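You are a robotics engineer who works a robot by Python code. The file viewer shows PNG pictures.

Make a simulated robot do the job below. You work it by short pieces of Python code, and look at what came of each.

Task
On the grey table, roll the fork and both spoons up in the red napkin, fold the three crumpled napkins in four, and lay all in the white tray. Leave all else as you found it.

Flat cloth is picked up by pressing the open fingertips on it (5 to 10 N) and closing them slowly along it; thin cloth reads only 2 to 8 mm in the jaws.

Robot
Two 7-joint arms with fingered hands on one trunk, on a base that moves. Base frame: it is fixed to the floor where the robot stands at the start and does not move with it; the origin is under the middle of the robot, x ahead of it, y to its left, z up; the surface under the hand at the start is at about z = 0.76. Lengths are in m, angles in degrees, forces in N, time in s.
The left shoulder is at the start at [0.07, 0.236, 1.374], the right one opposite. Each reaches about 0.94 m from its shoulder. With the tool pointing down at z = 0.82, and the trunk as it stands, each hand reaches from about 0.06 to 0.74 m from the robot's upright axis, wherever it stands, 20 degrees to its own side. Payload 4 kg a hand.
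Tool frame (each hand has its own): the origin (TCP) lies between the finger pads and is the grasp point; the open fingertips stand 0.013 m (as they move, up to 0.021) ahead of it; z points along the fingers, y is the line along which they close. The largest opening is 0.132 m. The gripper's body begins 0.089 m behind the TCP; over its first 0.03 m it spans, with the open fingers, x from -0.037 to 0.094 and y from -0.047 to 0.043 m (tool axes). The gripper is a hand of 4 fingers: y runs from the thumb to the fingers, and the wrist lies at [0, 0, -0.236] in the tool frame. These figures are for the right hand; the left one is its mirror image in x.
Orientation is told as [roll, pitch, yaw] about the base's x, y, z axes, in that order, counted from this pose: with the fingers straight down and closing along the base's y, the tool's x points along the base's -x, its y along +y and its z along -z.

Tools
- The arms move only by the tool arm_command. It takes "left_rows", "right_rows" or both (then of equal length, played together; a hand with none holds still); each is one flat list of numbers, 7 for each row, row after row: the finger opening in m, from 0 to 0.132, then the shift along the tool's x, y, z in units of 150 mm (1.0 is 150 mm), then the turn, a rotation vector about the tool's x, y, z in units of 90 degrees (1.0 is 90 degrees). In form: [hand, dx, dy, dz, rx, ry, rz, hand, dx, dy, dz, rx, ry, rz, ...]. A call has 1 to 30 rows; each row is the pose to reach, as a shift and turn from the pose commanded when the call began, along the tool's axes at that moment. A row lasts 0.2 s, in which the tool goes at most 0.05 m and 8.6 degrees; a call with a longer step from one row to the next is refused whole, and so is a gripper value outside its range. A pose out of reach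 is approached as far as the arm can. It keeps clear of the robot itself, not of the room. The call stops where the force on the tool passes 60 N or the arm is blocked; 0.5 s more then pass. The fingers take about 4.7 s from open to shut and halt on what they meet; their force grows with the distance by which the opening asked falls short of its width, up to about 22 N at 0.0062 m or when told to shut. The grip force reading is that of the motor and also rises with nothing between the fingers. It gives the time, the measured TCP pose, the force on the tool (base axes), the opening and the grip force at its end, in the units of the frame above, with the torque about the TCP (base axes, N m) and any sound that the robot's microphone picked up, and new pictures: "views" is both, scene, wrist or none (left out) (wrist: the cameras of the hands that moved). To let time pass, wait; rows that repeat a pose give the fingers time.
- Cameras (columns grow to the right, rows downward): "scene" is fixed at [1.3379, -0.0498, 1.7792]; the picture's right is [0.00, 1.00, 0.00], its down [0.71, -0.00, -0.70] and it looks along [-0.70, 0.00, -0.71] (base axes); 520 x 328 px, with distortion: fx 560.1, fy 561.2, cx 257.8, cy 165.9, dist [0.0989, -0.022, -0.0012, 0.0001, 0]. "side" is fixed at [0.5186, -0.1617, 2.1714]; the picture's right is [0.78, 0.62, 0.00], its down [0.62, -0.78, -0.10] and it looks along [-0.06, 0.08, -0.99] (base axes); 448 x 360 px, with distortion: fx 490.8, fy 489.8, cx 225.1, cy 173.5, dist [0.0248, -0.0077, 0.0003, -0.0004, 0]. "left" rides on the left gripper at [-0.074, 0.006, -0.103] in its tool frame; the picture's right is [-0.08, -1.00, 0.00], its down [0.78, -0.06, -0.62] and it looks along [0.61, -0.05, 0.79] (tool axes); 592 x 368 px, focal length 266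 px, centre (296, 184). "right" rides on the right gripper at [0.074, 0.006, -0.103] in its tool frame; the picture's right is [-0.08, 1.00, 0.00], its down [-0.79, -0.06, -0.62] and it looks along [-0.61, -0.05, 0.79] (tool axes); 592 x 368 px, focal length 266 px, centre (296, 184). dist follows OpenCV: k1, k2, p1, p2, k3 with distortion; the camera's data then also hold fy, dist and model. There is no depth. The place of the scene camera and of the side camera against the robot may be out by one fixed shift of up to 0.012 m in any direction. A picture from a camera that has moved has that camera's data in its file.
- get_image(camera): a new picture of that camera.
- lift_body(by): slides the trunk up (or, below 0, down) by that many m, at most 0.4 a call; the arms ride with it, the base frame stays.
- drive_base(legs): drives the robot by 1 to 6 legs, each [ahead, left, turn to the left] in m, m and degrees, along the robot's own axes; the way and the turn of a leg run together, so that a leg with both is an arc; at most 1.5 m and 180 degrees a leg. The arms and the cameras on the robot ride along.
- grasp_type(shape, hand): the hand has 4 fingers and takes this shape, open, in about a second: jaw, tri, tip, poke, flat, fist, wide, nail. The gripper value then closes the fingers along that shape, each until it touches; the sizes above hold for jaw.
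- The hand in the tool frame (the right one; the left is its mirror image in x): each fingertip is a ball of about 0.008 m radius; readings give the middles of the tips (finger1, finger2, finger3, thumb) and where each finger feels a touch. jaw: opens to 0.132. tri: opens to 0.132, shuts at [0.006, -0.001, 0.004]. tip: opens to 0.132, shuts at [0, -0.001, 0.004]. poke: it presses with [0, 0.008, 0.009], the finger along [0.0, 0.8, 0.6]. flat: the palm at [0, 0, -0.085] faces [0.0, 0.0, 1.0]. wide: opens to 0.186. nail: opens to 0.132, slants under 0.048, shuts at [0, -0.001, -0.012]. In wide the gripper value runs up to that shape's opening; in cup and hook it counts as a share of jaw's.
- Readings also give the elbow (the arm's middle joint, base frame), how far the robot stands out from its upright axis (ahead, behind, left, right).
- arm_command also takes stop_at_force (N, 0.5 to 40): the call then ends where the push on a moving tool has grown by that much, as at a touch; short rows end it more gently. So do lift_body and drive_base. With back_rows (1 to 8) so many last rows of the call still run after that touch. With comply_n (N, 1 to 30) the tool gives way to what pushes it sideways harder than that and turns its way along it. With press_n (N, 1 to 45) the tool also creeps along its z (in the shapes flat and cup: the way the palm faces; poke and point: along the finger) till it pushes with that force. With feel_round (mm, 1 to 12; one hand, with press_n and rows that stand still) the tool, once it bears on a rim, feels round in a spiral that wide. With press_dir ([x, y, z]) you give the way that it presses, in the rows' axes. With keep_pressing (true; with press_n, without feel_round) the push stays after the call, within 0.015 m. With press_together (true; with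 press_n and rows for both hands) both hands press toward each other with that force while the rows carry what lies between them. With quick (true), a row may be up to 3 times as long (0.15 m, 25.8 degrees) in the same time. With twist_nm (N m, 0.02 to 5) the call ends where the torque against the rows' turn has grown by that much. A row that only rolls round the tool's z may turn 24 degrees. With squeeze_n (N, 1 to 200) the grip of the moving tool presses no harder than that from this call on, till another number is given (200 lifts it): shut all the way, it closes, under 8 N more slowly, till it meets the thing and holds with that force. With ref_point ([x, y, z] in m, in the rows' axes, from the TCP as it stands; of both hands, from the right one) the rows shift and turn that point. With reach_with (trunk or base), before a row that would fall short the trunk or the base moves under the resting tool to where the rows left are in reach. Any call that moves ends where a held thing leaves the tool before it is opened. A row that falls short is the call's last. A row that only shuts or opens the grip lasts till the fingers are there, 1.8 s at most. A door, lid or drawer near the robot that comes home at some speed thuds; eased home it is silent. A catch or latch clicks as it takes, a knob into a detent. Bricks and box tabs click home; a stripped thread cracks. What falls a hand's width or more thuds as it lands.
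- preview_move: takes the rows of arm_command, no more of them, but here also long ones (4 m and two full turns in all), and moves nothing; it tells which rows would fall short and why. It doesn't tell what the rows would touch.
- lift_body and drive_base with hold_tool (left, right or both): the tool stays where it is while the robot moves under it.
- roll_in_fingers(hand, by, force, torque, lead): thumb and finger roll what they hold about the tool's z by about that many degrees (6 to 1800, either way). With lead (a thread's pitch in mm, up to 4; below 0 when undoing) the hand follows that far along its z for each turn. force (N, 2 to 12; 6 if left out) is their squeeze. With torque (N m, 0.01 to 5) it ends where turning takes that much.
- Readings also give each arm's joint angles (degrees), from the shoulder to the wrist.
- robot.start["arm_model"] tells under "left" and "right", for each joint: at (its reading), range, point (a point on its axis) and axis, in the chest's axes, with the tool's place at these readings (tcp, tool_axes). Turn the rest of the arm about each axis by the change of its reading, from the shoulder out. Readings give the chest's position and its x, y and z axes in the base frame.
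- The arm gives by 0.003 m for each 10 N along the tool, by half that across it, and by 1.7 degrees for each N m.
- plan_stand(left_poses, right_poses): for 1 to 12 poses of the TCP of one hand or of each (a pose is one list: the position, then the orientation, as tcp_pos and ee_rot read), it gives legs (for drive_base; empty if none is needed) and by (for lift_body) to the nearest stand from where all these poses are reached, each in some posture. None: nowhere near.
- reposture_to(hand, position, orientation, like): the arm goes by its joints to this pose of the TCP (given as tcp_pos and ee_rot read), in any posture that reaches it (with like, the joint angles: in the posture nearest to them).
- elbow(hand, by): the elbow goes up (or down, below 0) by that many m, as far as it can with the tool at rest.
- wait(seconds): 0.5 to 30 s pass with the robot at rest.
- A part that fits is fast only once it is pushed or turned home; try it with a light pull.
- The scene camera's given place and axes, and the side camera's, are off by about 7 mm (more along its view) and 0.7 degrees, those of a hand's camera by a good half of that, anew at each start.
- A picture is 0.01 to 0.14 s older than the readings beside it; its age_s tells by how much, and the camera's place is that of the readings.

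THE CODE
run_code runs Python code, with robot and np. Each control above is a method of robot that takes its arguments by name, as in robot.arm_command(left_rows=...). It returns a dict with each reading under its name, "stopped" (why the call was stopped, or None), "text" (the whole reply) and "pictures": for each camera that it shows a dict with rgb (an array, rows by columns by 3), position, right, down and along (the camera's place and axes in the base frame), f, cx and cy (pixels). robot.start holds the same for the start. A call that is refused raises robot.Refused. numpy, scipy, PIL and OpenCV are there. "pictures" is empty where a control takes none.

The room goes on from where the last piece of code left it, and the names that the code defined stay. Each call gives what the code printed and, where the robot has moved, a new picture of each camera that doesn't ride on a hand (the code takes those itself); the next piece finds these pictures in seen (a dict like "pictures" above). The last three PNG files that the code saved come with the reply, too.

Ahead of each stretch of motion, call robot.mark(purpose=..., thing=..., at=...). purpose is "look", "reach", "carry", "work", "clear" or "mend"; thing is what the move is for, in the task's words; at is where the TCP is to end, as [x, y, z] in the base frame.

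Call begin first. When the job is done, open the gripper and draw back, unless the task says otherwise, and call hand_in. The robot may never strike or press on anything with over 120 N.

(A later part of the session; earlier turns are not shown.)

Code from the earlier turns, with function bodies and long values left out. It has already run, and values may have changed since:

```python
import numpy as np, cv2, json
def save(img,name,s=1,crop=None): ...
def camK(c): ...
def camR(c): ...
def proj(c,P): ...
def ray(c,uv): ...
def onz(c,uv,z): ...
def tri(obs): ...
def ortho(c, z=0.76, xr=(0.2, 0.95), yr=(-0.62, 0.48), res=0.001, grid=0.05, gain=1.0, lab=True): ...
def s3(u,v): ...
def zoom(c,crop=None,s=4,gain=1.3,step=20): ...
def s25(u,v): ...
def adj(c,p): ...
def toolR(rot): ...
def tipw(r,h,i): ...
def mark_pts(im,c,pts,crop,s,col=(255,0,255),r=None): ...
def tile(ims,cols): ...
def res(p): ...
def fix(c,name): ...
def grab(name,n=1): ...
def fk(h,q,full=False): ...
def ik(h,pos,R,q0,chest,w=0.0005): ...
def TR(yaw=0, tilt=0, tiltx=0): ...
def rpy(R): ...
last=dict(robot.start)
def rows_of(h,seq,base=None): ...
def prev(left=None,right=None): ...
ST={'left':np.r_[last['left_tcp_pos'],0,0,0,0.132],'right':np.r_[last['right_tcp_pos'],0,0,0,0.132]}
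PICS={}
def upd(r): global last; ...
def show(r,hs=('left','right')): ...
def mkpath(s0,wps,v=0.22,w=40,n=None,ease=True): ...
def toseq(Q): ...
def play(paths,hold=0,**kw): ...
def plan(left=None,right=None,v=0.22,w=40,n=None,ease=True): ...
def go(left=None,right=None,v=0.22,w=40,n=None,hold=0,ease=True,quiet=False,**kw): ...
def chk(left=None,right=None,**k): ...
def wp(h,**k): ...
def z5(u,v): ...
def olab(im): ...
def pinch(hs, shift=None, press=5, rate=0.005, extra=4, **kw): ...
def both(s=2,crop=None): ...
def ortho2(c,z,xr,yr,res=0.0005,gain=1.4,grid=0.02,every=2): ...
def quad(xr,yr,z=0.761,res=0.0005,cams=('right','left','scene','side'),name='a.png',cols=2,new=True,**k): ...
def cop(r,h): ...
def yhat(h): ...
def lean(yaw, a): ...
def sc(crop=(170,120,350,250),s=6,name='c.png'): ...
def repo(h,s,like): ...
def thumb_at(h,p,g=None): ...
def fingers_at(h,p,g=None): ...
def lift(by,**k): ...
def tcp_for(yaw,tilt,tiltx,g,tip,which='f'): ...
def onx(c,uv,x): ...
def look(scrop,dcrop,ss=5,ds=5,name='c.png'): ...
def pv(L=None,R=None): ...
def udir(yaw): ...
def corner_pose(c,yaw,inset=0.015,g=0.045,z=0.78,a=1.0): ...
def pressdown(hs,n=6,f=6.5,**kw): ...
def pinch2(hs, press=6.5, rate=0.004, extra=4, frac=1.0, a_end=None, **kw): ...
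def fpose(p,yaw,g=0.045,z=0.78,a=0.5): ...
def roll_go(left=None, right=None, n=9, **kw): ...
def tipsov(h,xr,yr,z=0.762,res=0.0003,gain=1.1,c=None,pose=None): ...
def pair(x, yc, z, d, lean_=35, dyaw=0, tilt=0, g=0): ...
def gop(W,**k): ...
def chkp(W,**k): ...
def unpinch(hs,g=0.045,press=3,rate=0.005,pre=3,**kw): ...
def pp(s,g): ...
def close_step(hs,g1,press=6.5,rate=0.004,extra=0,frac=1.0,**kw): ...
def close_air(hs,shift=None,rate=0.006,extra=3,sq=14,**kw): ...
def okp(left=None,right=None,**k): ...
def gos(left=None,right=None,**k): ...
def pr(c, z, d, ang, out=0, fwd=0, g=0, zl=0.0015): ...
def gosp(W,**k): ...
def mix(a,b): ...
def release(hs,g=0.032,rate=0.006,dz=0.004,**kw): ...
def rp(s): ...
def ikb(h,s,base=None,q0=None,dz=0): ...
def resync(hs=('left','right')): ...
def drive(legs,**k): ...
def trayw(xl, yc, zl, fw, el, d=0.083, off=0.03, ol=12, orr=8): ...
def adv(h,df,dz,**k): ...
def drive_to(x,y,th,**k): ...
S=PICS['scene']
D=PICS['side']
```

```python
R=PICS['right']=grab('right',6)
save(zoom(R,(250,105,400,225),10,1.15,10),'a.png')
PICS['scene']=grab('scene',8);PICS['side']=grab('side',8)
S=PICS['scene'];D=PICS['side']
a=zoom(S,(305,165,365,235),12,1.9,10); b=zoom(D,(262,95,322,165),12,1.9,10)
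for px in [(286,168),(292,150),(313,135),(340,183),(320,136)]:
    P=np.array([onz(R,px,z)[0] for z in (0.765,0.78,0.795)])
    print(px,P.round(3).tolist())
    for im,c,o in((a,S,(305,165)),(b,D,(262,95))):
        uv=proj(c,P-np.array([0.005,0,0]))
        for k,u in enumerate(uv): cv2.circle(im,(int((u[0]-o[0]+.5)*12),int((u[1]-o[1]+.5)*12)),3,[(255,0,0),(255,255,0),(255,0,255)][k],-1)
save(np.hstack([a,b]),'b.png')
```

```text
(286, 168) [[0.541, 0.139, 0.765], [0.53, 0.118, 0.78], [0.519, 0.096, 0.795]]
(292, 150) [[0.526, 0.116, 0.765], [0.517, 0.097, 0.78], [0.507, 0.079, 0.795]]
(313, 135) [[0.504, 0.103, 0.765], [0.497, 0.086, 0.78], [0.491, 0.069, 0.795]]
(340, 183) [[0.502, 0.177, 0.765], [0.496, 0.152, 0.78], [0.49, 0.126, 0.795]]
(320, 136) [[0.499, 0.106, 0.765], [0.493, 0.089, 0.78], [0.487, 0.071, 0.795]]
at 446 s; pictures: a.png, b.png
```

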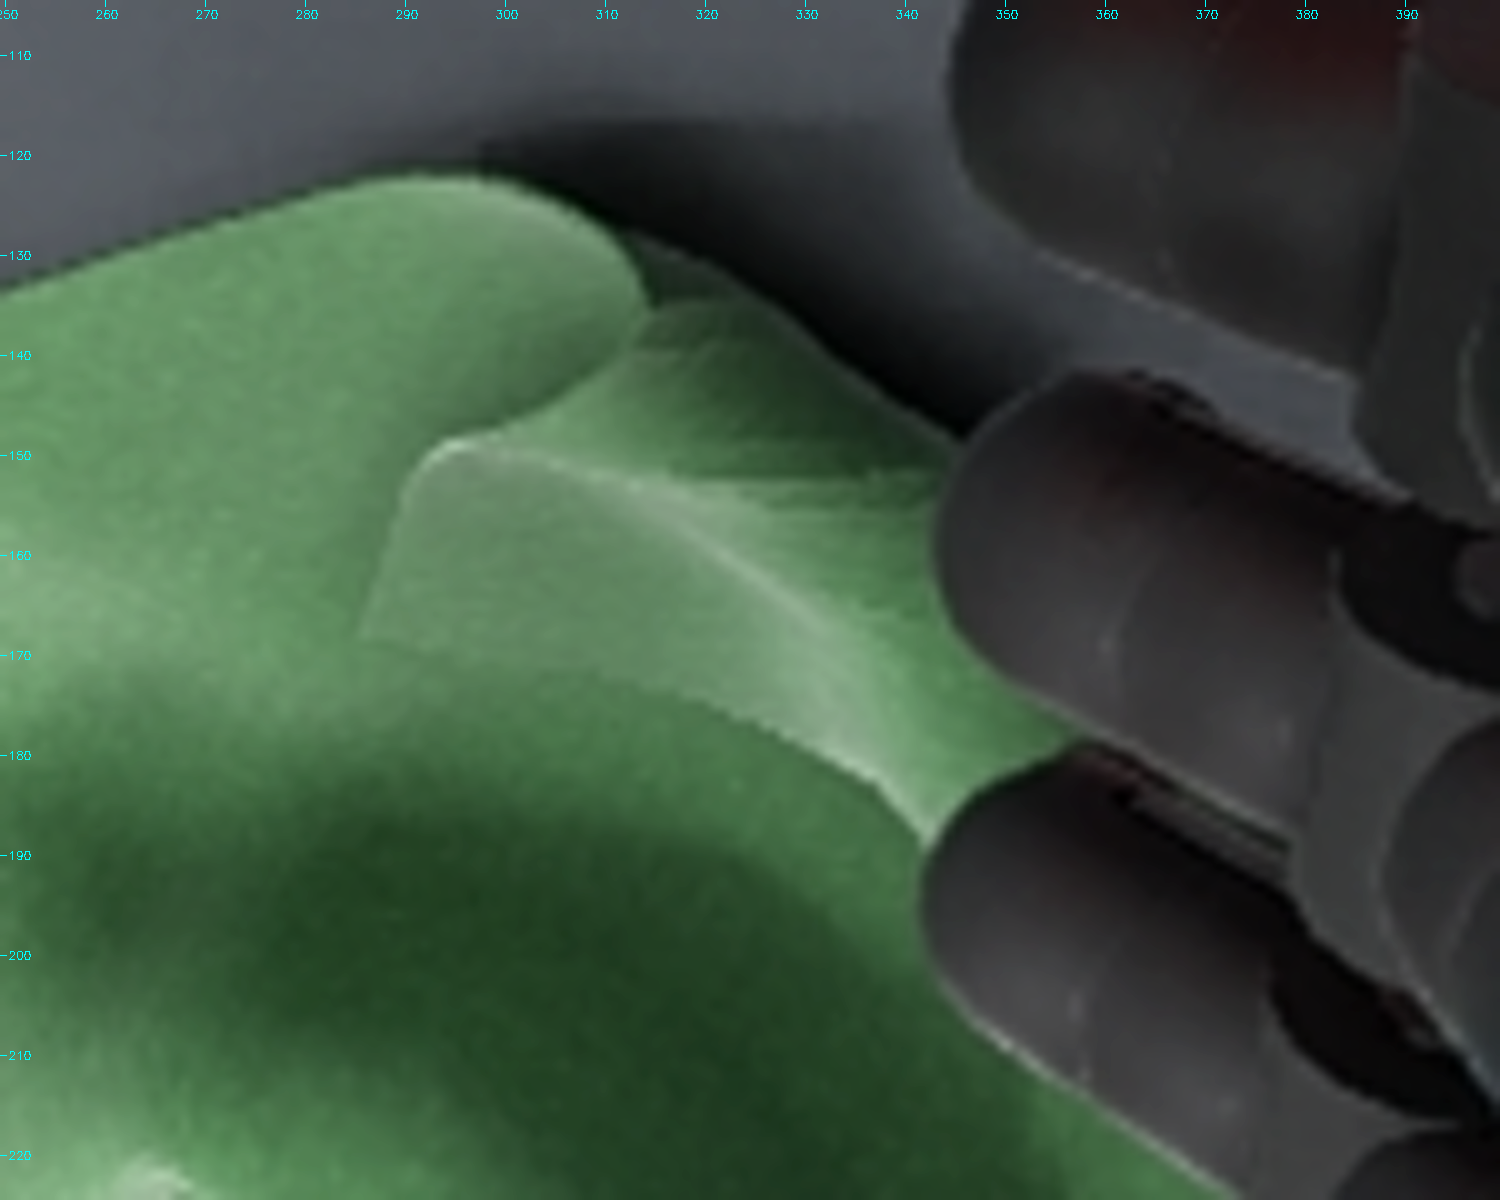

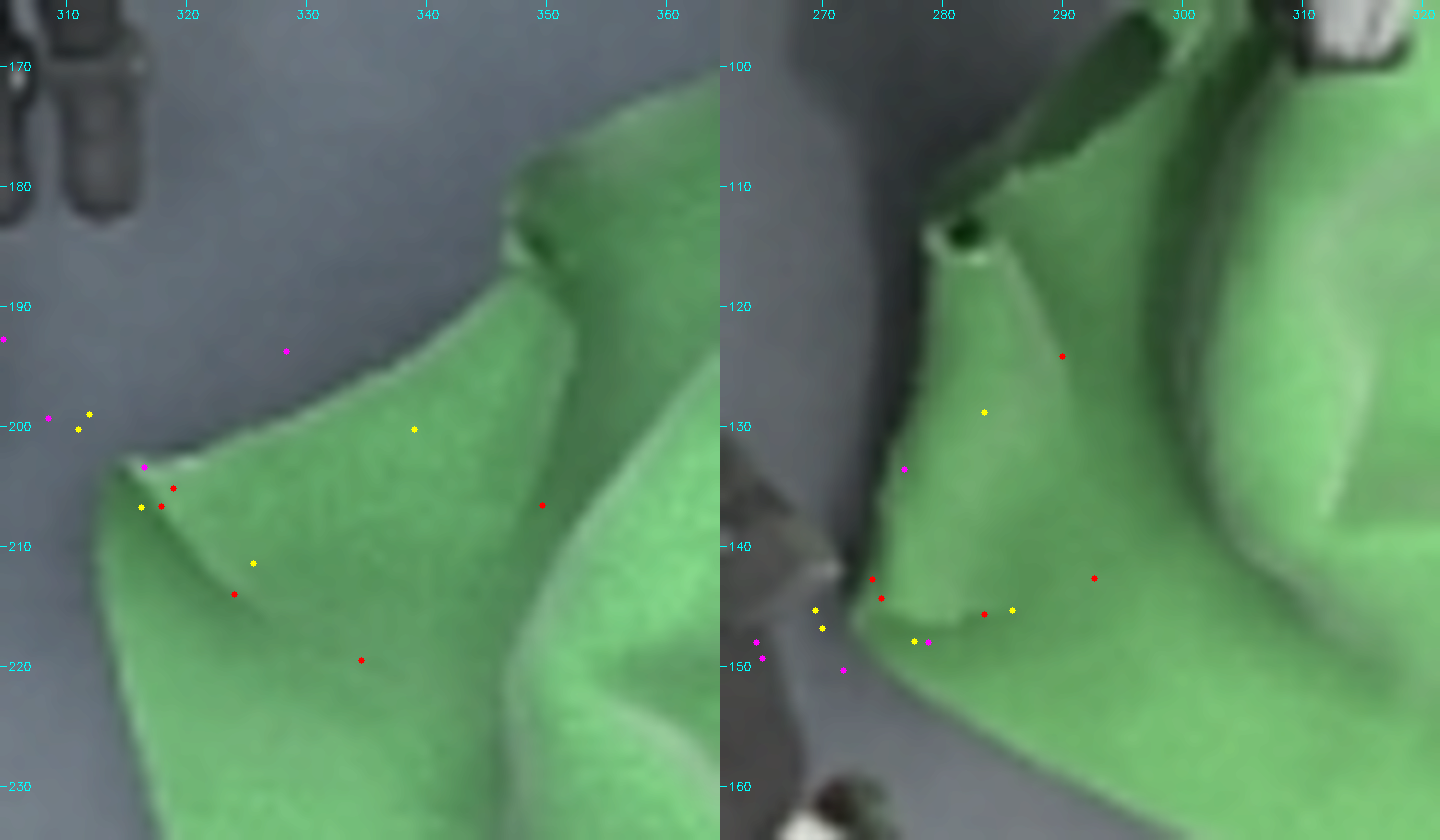

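```python
s=fpose((0.480,0.112),106,g=0.04,z=0.7795,a=0.5); print(s)
robot.mark(purpose='reach',thing='green napkin',at=[float(v) for v in s[:3]])
a=s.copy(); a[2]=0.812; a[1]-=0.004; a[5]+=2
r=gos(None,[a,s],v=0.15)
PICS['right']=grab('right',3)
save(zoom(PICS['right'],(120,40,480,280),4,1.2),'a.png')
```

```text
[ 5.06956323e-01  1.19729307e-01  7.79500000e-01  1.06000000e+02
  4.80630848e-01 -1.37818678e-01  4.00000000e-02]
PREVIEW: ['right hand would fall short: row 7, 8 (row 7: joint 2 at its end (1 is at the shoulder); short by 0.024 m and 2.0 degrees; the last pose is in reach with the trunk moved by -0.25 m; with reach_with the robot looks for a place from which the rows are in reach)']
Traceback (most recent call last):
  File "code168", line 4, in <module>
    r=gos(None,[a,s],v=0.15)
  File "code129", line 9, in gos
    if not okp(left,right,**k): raise RuntimeError('preview failed; nothing moved')
                                ^^^^^^^^^^^^^^^^^^^^^^^^^^^^^^^^^^^^^^^^^^^^^^^^^^^
RuntimeError: preview failed; nothing moved
at 446 s; pictures: scene, side
```

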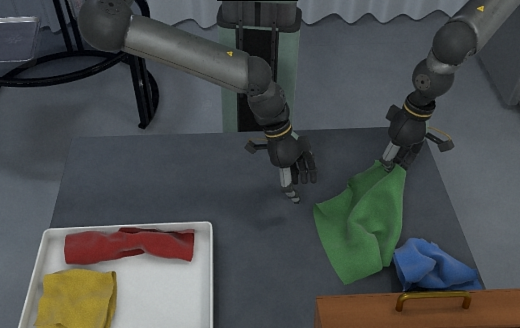

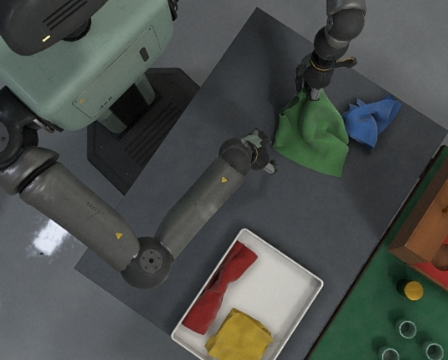

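```python
s=tcp_for(106,3.2,11,0.04,np.array([0.480,0.112,0.7748]),'f'); print(s)
a=s.copy(); a[2]=0.812; a[1]-=0.008; a[5]+=2
print(okp(None,[a,s]))
r=gos(None,[a,s],v=0.15)
PICS['right']=grab('right',3)
save(zoom(PICS['right'],(120,40,480,280),4,1.2),'a.png'); print([tipw(last,'right',i).round(4) for i in range(4)])
```

```text
[5.07152468e-01 1.18910172e-01 7.79698268e-01 1.06000000e+02
 3.20000000e+00 1.10000000e+01 4.00000000e-02]
True
t 448.1 stopped: None
  right [0.5071, 0.119, 0.7799] [-0.3, -11.5, 106.5] F [0.2, 0.9, 0.5] w 0.0403 gf 0.0 q [80.6, -19.5, -119.4, 64.0, -52.0, 7.5, -25.0]
   {"right joints allow a turn about the tool's z of": [230.0, -150.0]}
[array([0.487 , 0.0906, 0.7698]), array([0.4797, 0.1117, 0.7746]), array([0.4729, 0.1338, 0.7793]), array([0.5352, 0.1278, 0.7768])]
at 448 s; pictures: scene, side, a.png
```

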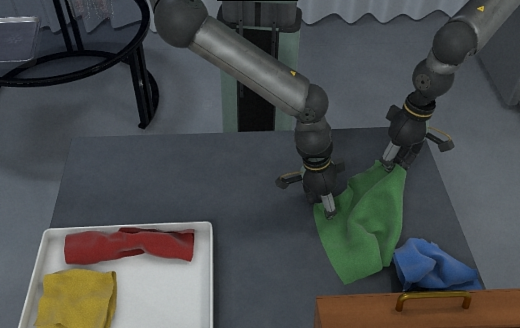

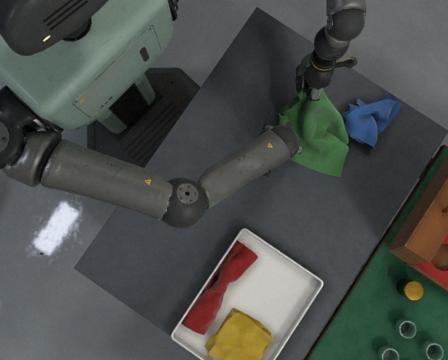

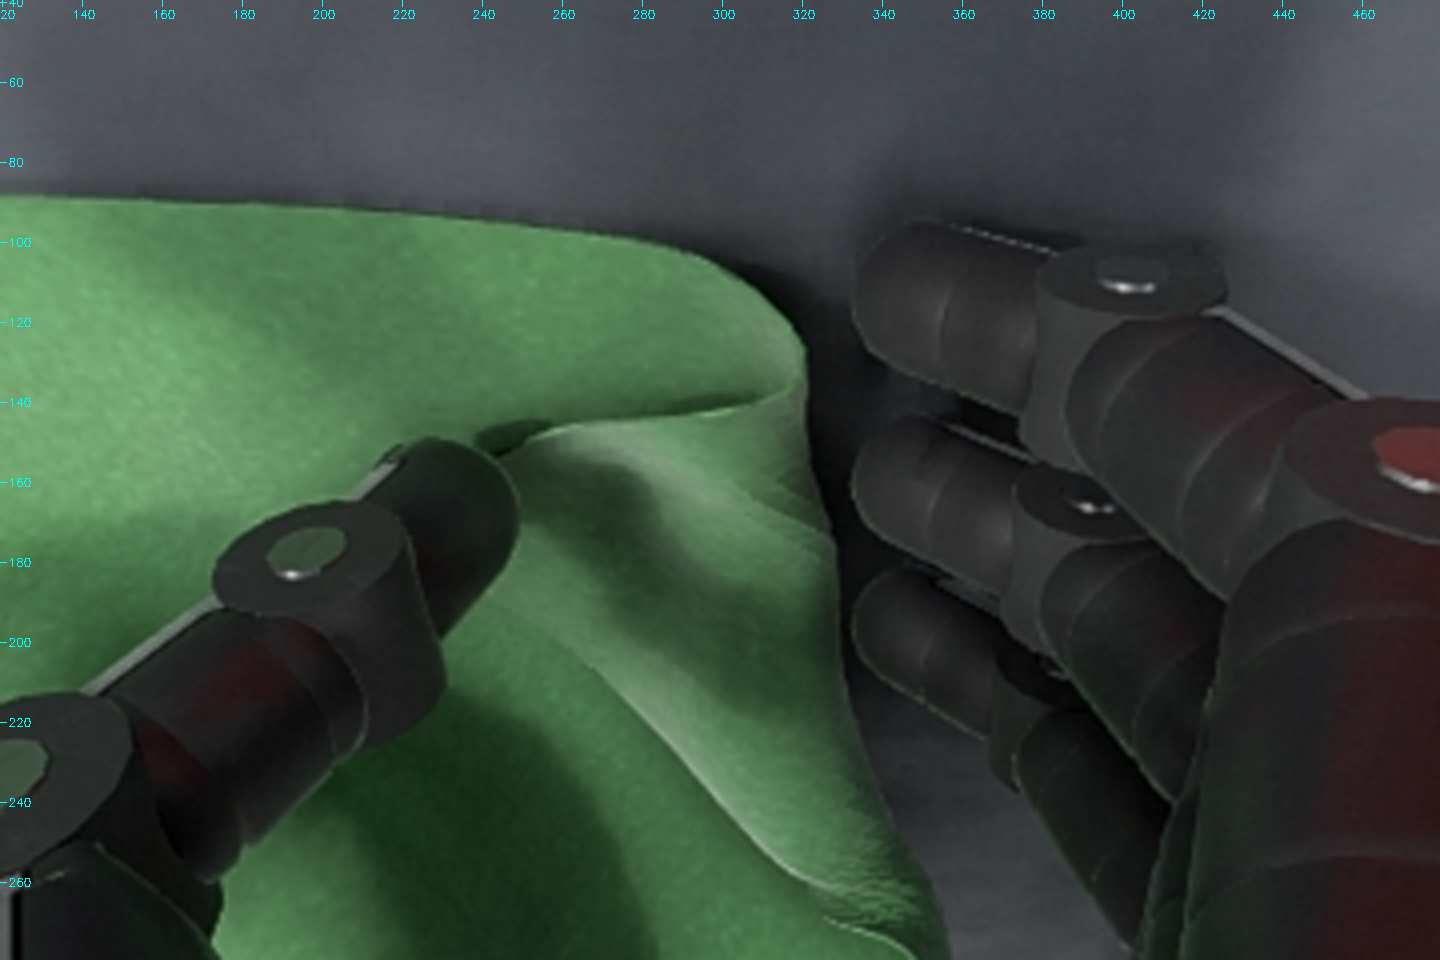

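```python
u=udir(106)
ST['right'][2]-=0.0015; ST['right'][4]+=1.0
r=close_air(['right'],shift={'right':[u[0]*0.009,u[1]*0.009,0]},rate=0.005,extra=4,sq=14)
PICS['right']=grab('right',3)
save(zoom(PICS['right'],(120,40,480,280),4,1.2),'a.png')
```

```text
t 451.0 stopped: None
  right [0.4992, 0.1159, 0.7787] [1.1, -11.8, 106.2] F [-0.1, 0.9, 0.0] w 0.0 gf 6.6 q [80.3, -18.9, -119.0, 64.9, -52.4, 8.0, -24.7]
   {'left_mean force': [-0.33, -1.52, 0.32], 'right_mean force': [-0.33, 0.78, 0.85], "right joints allow a turn about the tool's z of": [230.0, -160.0]}
at 451 s; pictures: scene, side, a.png
```

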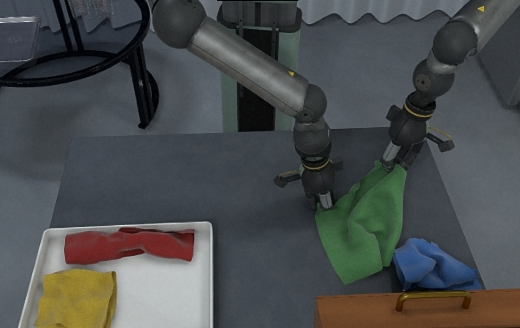

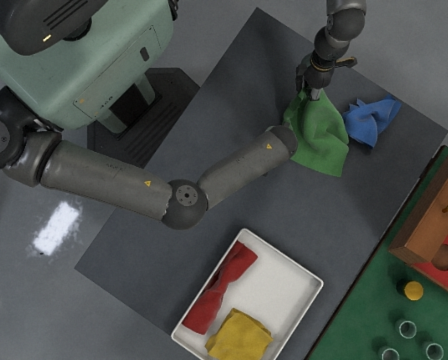

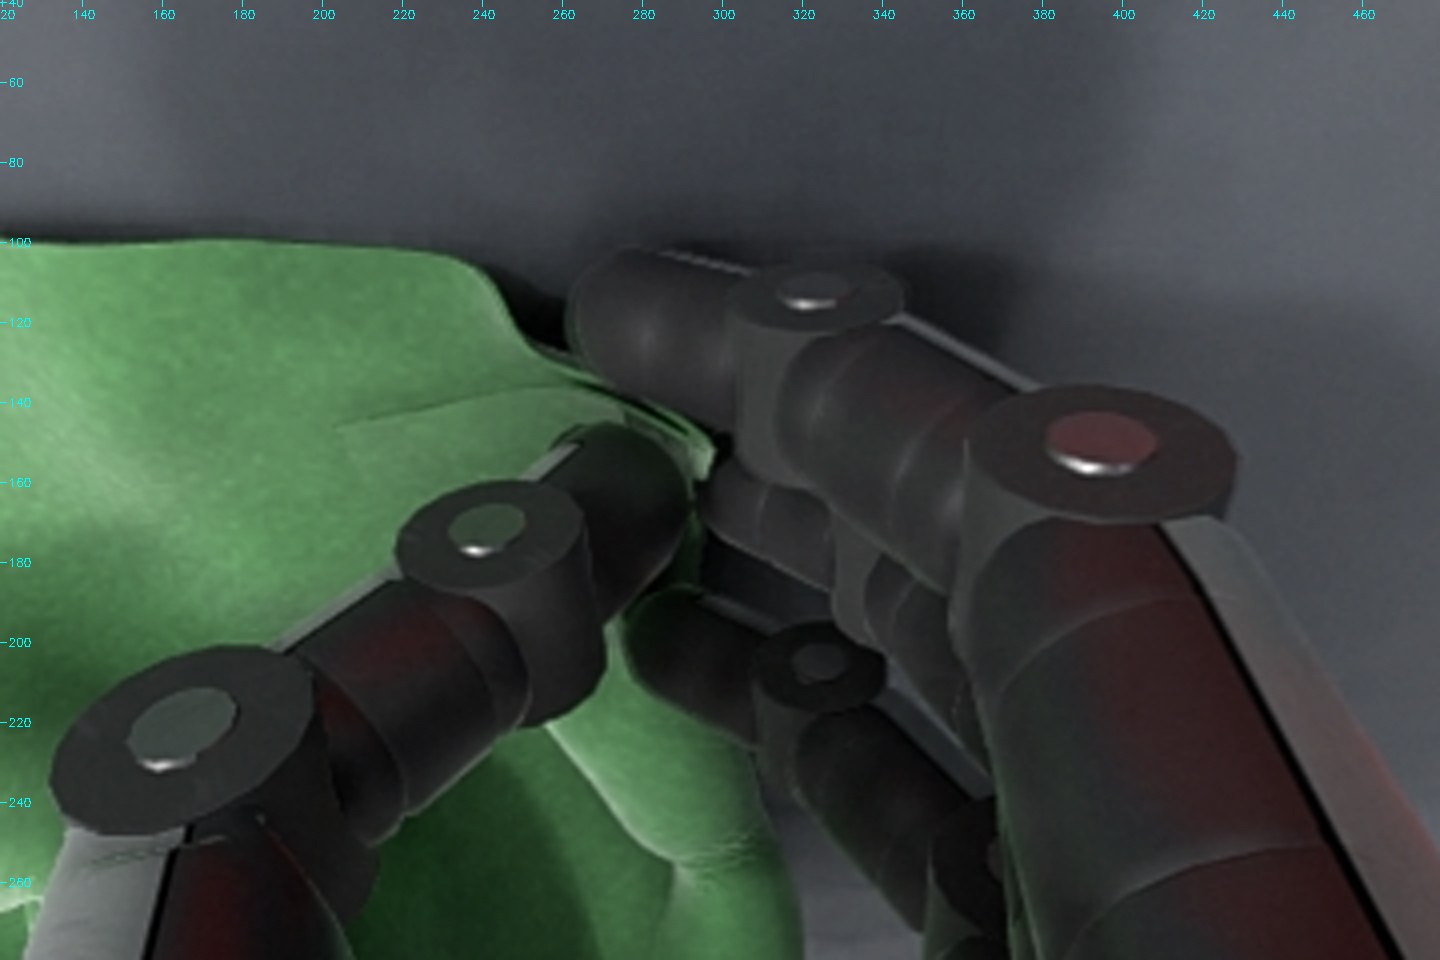

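```python
robot.mark(purpose='work',thing='green napkin',at=[0.49,0.09,0.85])
r=gos(None,[wp('right',dz=0.025,dy=-0.003),wp('right',x=0.49,y=0.09,z=0.85,yaw=100,tiltx=20,tilt=0)],v=0.12)
PICS['right']=grab('right',3)
save(zoom(PICS['right'],(120,0,480,300),4,1.2),'a.png')
look((250,130,430,300),(230,70,390,240),5,5)
```

```text
t 452.9 stopped: None
  right [0.4888, 0.0911, 0.8502] [-3.8, -19.6, 100.8] F [-0.4, 0.8, 0.5] w 0.0 gf 12.0 q [85.9, -2.9, -111.3, 90.6, -48.8, -3.4, -14.1]
   {"right joints allow a turn about the tool's z of": [210.0, -170.0]}
at 453 s; pictures: scene, side, a.png, c.png
```

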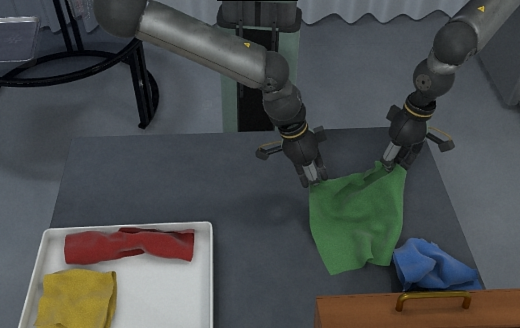

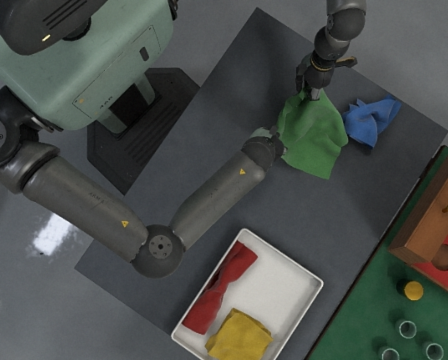

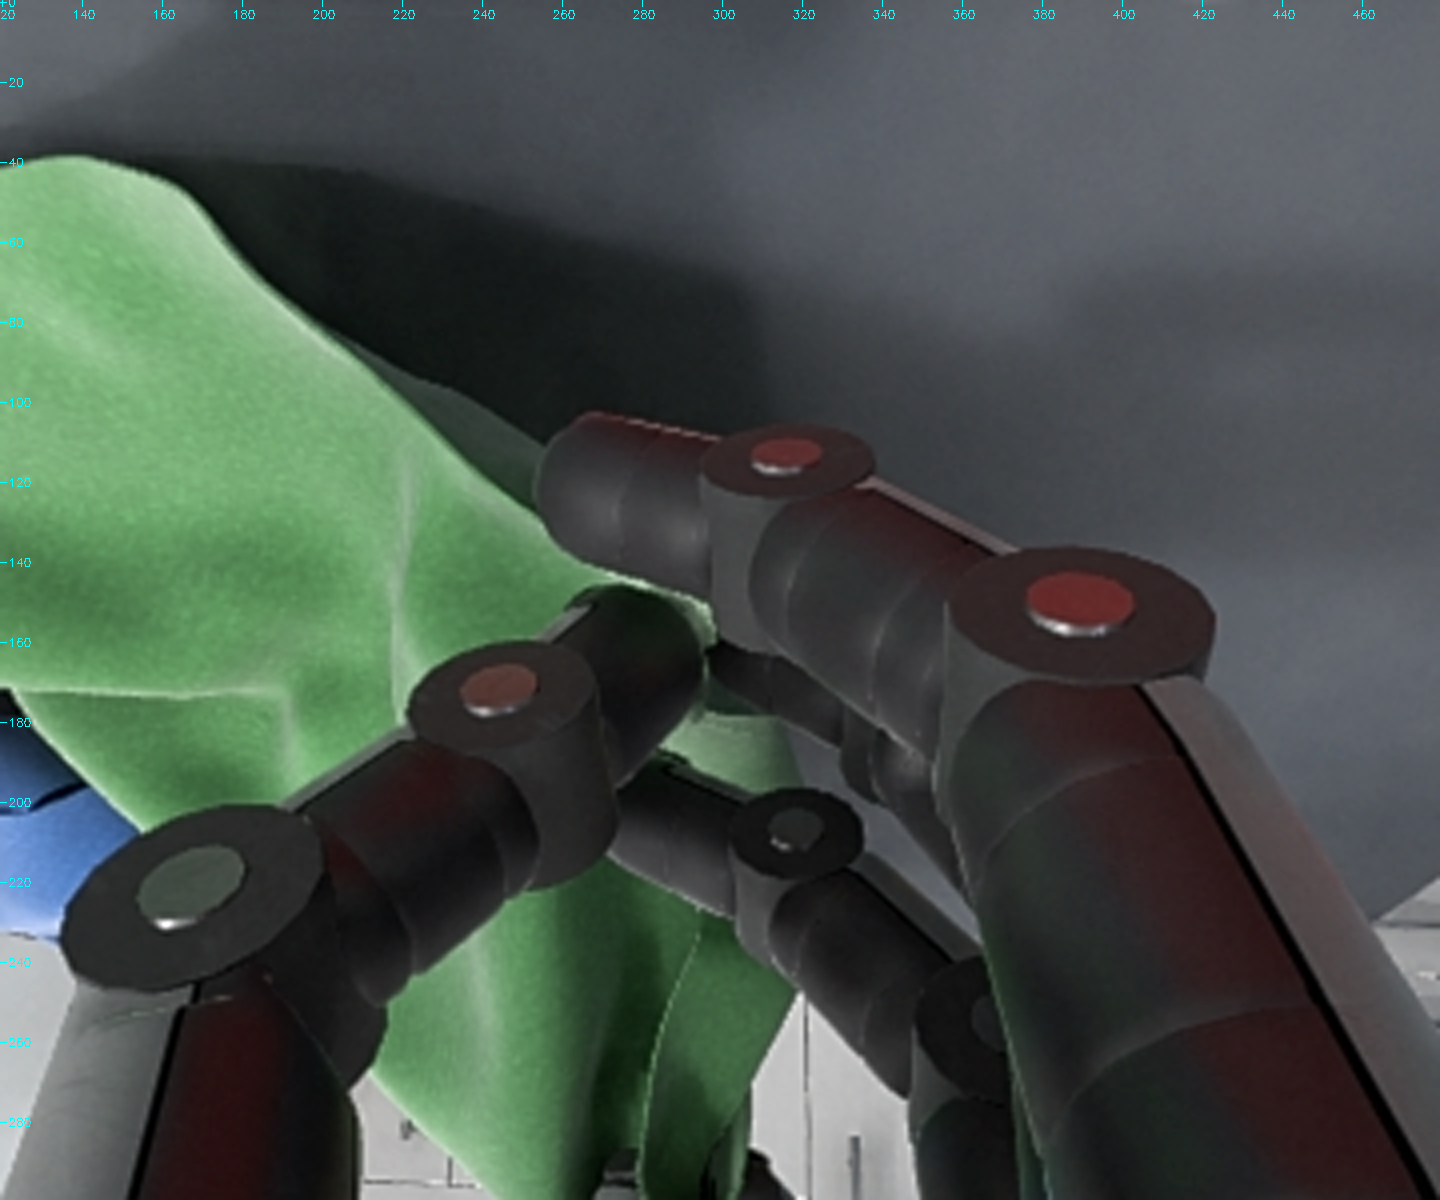

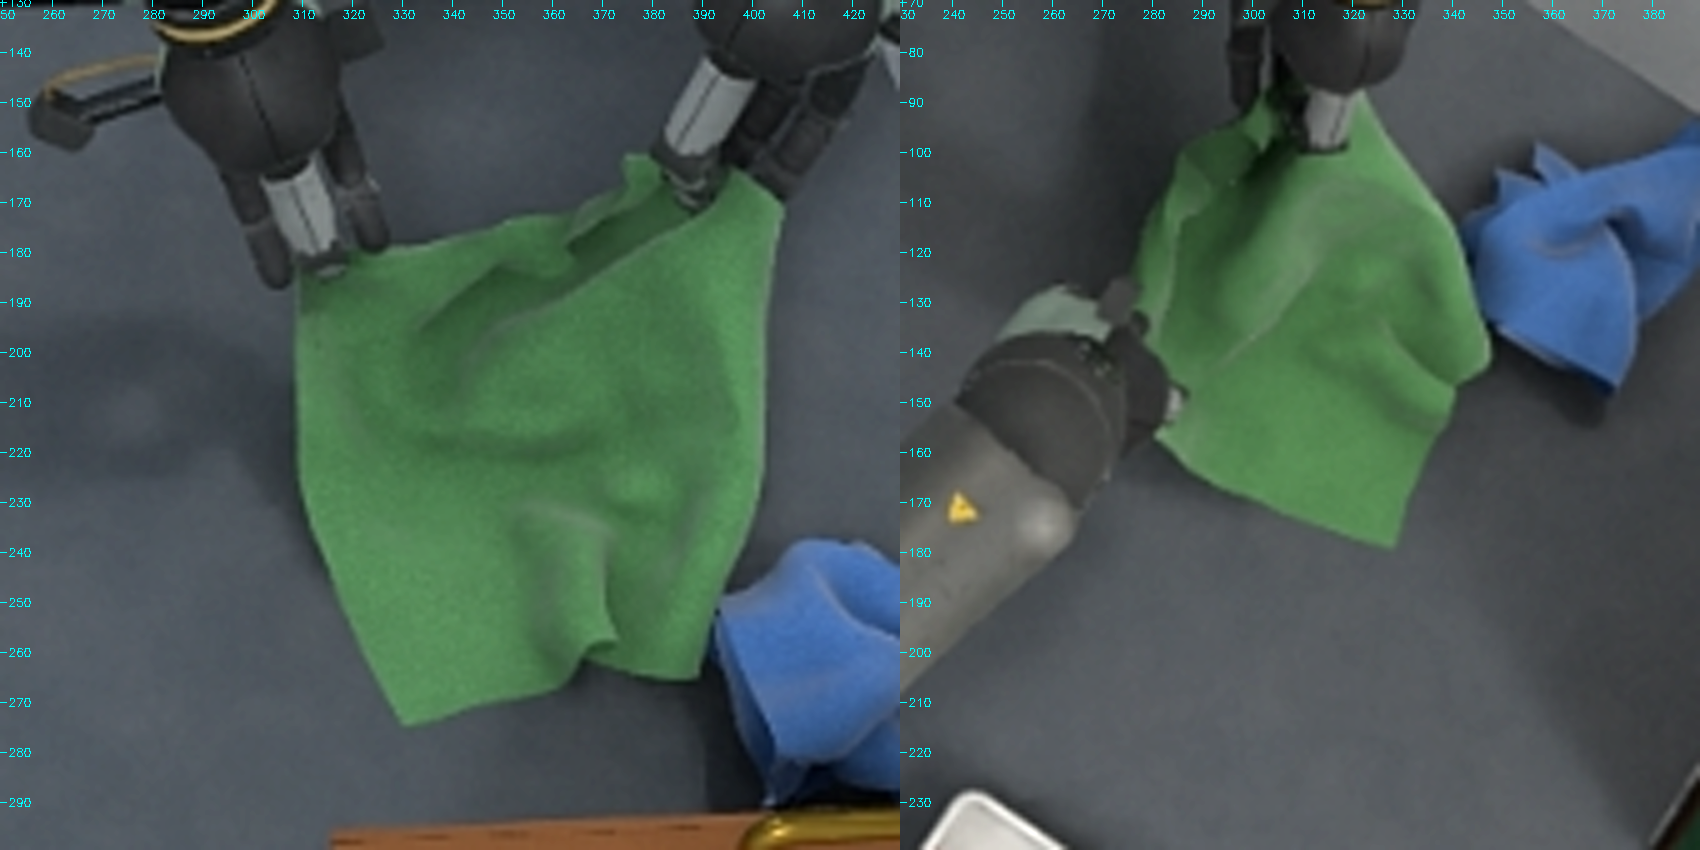

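```python
W=[pr((0.505,0.135),0.93,0.174,88,22,0), pr((0.56,0.075),1.02,0.176,90,32,0), pr((0.63,0.05),1.06,0.178,90,35,0)]
W[0][0][3]=-292
robot.mark(purpose='work',thing='green napkin',at=[0.63,0.05,1.06])
r=gosp(W,v=0.18)
PICS['left']=grab('left',2);PICS['right']=grab('right',2)
both(2)
sc((220,80,400,290),5)
```

```text
t 455.8 stopped: None
  left [0.6302, 0.139, 1.0624] [0.0, 35.2, 90.0] F [-0.5, -1.6, 0.4] w 0.0046 gf 11.9 q [107.5, 63.4, -106.3, 100.5, -60.7, 31.9, -38.3]
  right [0.631, -0.0393, 1.0593] [0.5, -34.8, 89.7] F [0.3, 0.7, 0.3] w 0.0 gf 14.1 q [99.6, 22.4, -98.4, 87.7, -53.1, 25.0, -21.2]
   {"left joints allow a turn about the tool's z of": [140.0, -210.0], "right joints allow a turn about the tool's z of": [200.0, -180.0]}
at 457 s; pictures: scene, side, a.png, c.png
```

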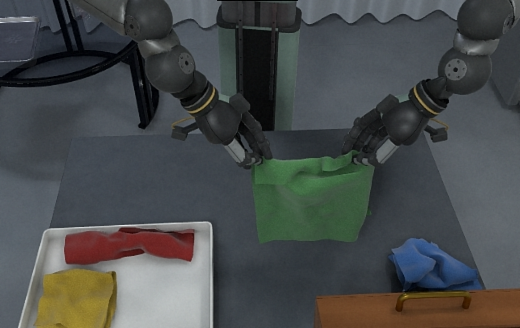

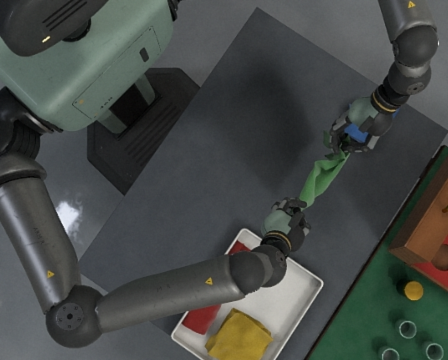

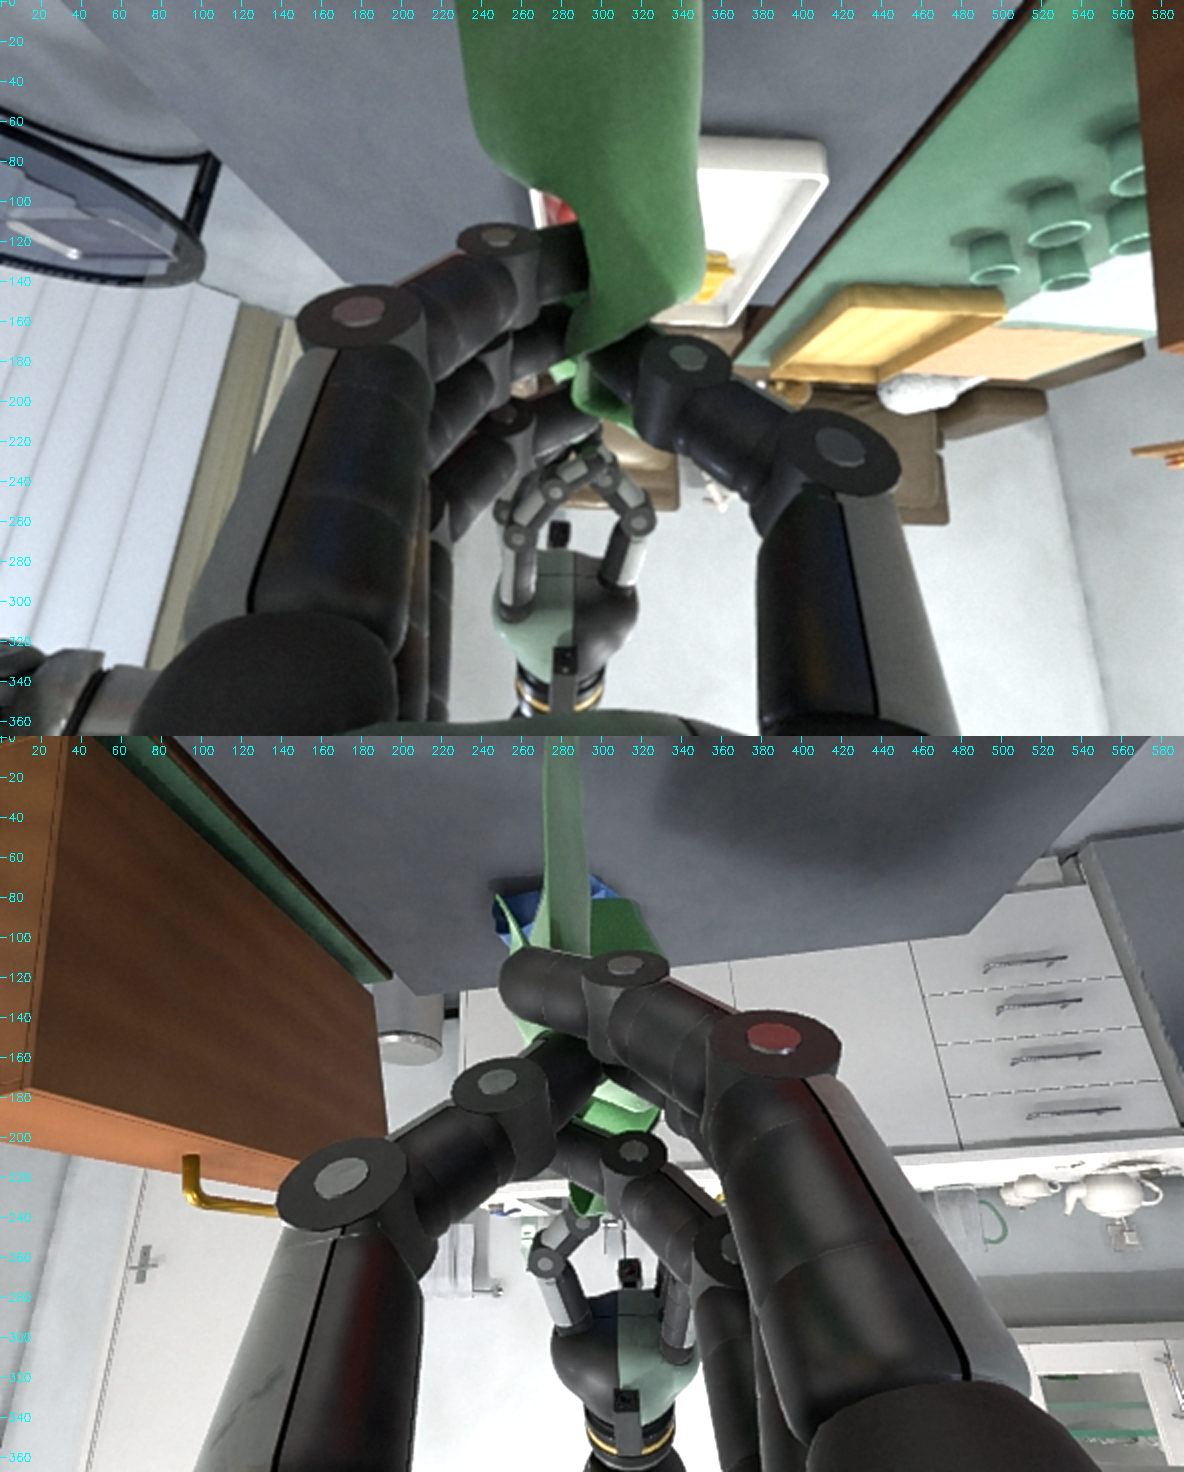

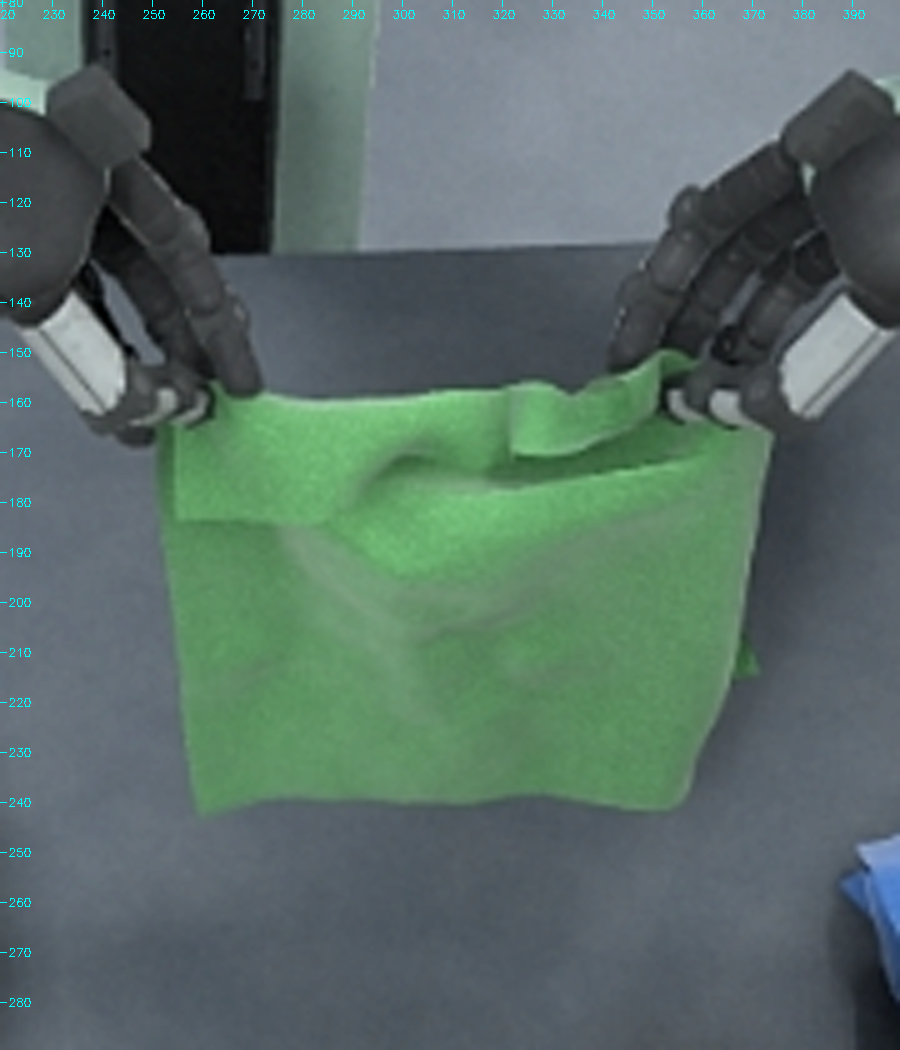

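```python
Wp=pr((0.665,0.06),1.045,0.186,90,35,0); Wp[0][3]-=40
robot.mark(purpose='work',thing='green napkin',at=[0.665,0.06,1.045])
r=gosp([Wp],v=0.1)
PICS['left']=grab('left',2);PICS['right']=grab('right',2)
both(2)
look((220,100,400,300),(270,100,400,260),4,5)
```

```text
t 459.1 stopped: None
  left [0.6645, 0.153, 1.0467] [-24.3, 26.0, 44.3] F [-0.4, -2.1, 0.4] w 0.0046 gf 11.7 q [110.5, 58.6, -115.0, 91.8, -56.4, 36.1, -81.9]
  right [0.6647, -0.0333, 1.0455] [-0.5, -35.2, 90.3] F [-0.1, 1.3, 0.6] w 0.0 gf 14.5 q [98.5, 18.1, -100.2, 78.6, -52.0, 27.3, -25.5]
   {"left joints allow a turn about the tool's z of": [100.0, -260.0], "right joints allow a turn about the tool's z of": [210.0, -180.0]}
at 461 s; pictures: scene, side, a.png, c.png
```

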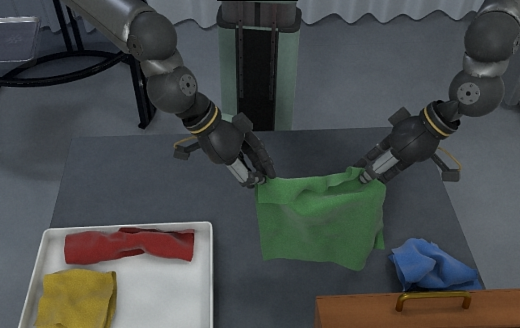

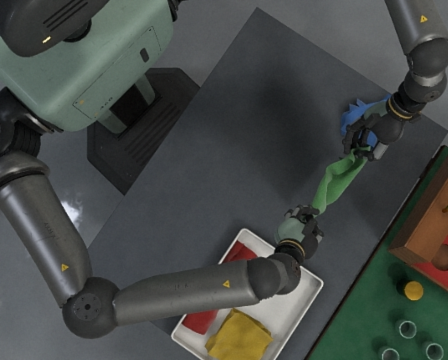

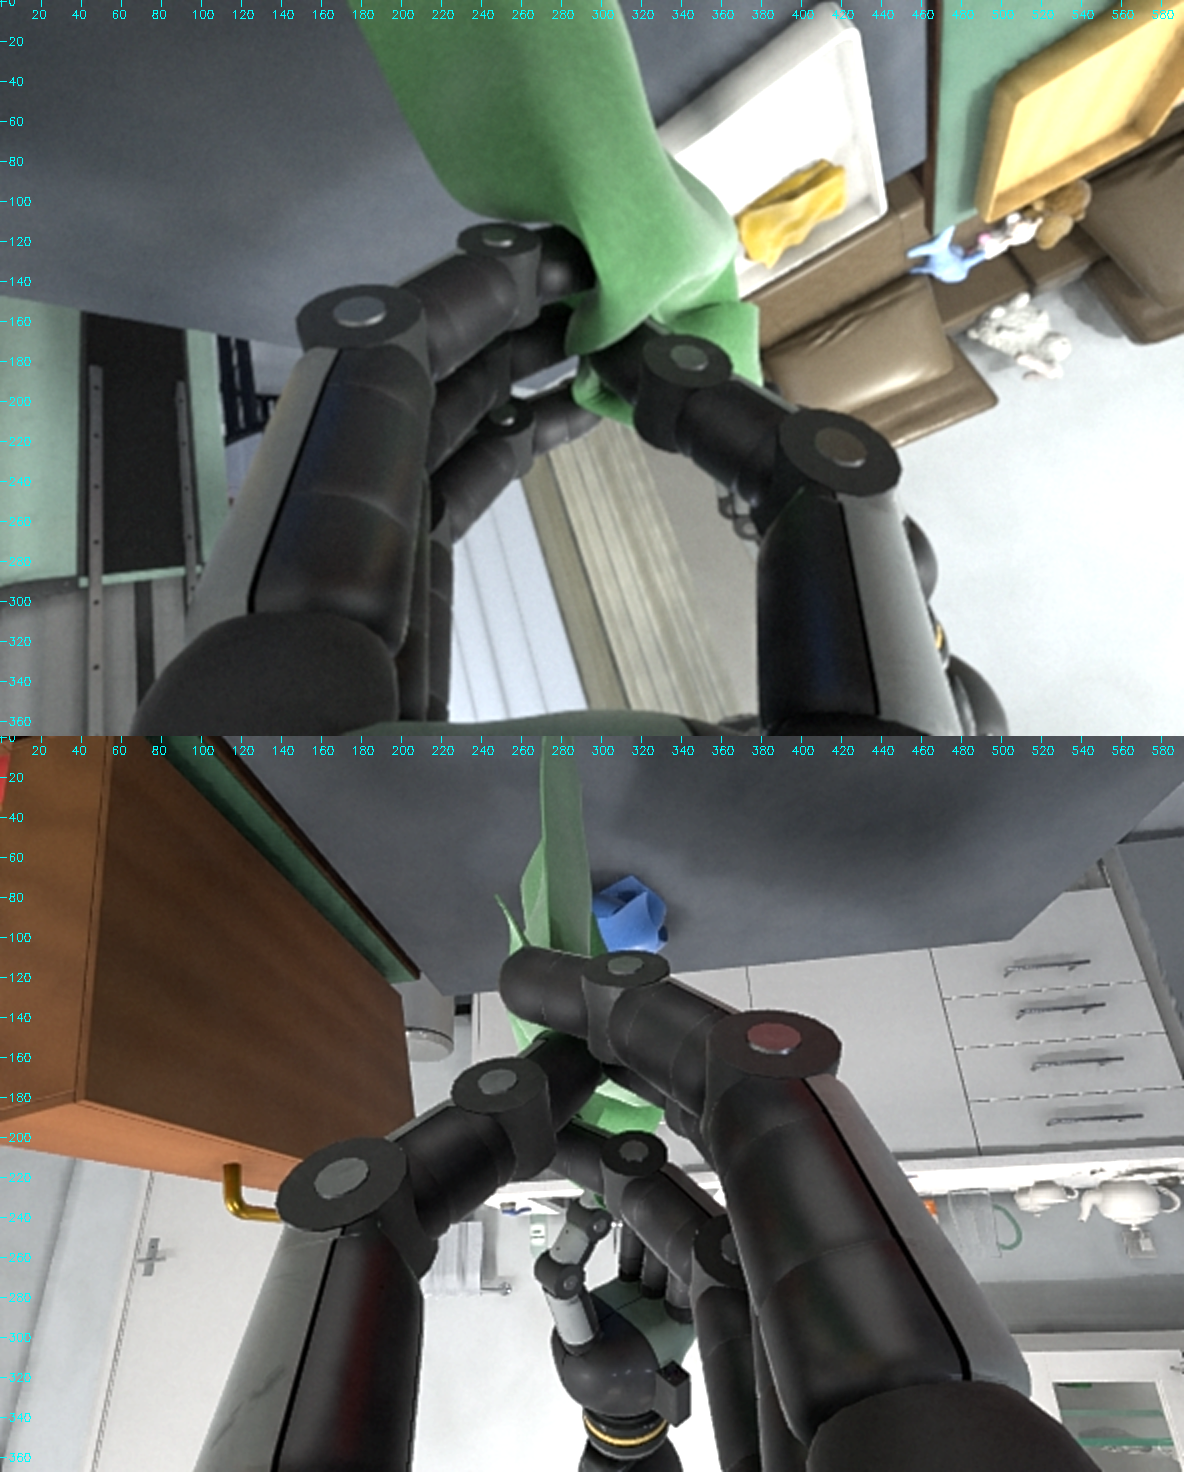

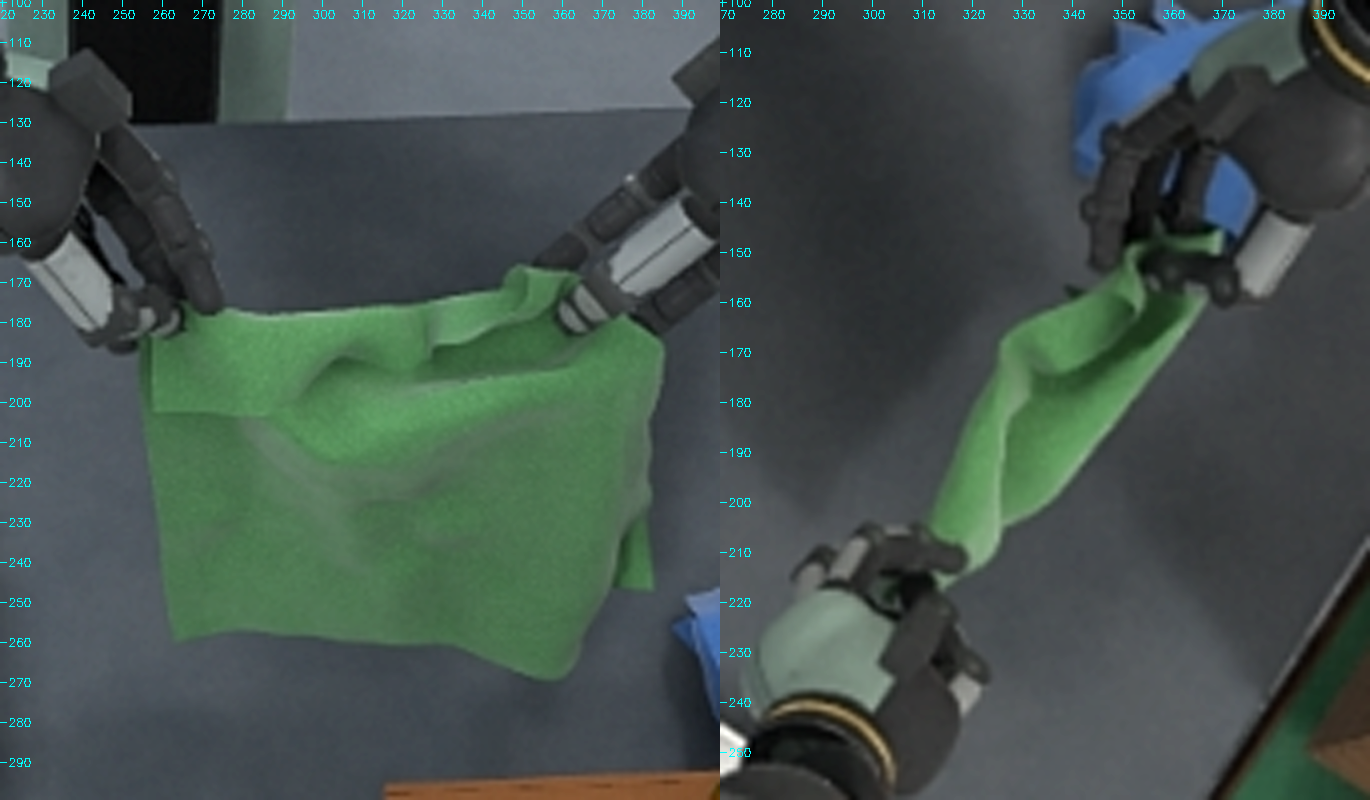

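```python
W=[]
for x,y,z,o,dy in [(0.70,0.08,1.025,35,40),(0.685,0.078,1.003,35,40),(0.625,0.058,0.968,33,40),(0.54,0.046,0.905,28,38),(0.46,0.042,0.835,20,35),(0.425,0.04,0.80,15,33)]:
    w=pr((x,y),z,0.186,90,o,0); w[0][3]-=dy; W.append(w)
robot.mark(purpose='work',thing='green napkin',at=[0.41,0.04,0.787])
r=gosp(W,v=0.14)
PICS['left']=grab('left',2);PICS['right']=grab('right',2)
quad((0.34,0.74),(-0.14,0.26),res=0.0006,cams=('scene','side'))
```

```text
t 464.5 stopped: None
  left [0.4246, 0.133, 0.8005] [-8.2, 12.2, 56.1] F [-0.5, -1.6, 0.4] w 0.0045 gf 12.4 q [84.6, 61.7, -124.9, 126.7, -43.8, -18.0, -63.5]
  right [0.4247, -0.0525, 0.8004] [0.1, -14.9, 89.9] F [-0.1, 0.8, 0.5] w 0.0 gf 13.9 q [81.1, 16.1, -115.3, 110.6, -51.0, -16.2, -7.7]
   {"left joints allow a turn about the tool's z of": [110.0, -240.0], "right joints allow a turn about the tool's z of": [190.0, -180.0]}
at 465 s; pictures: scene, side, a.png
```

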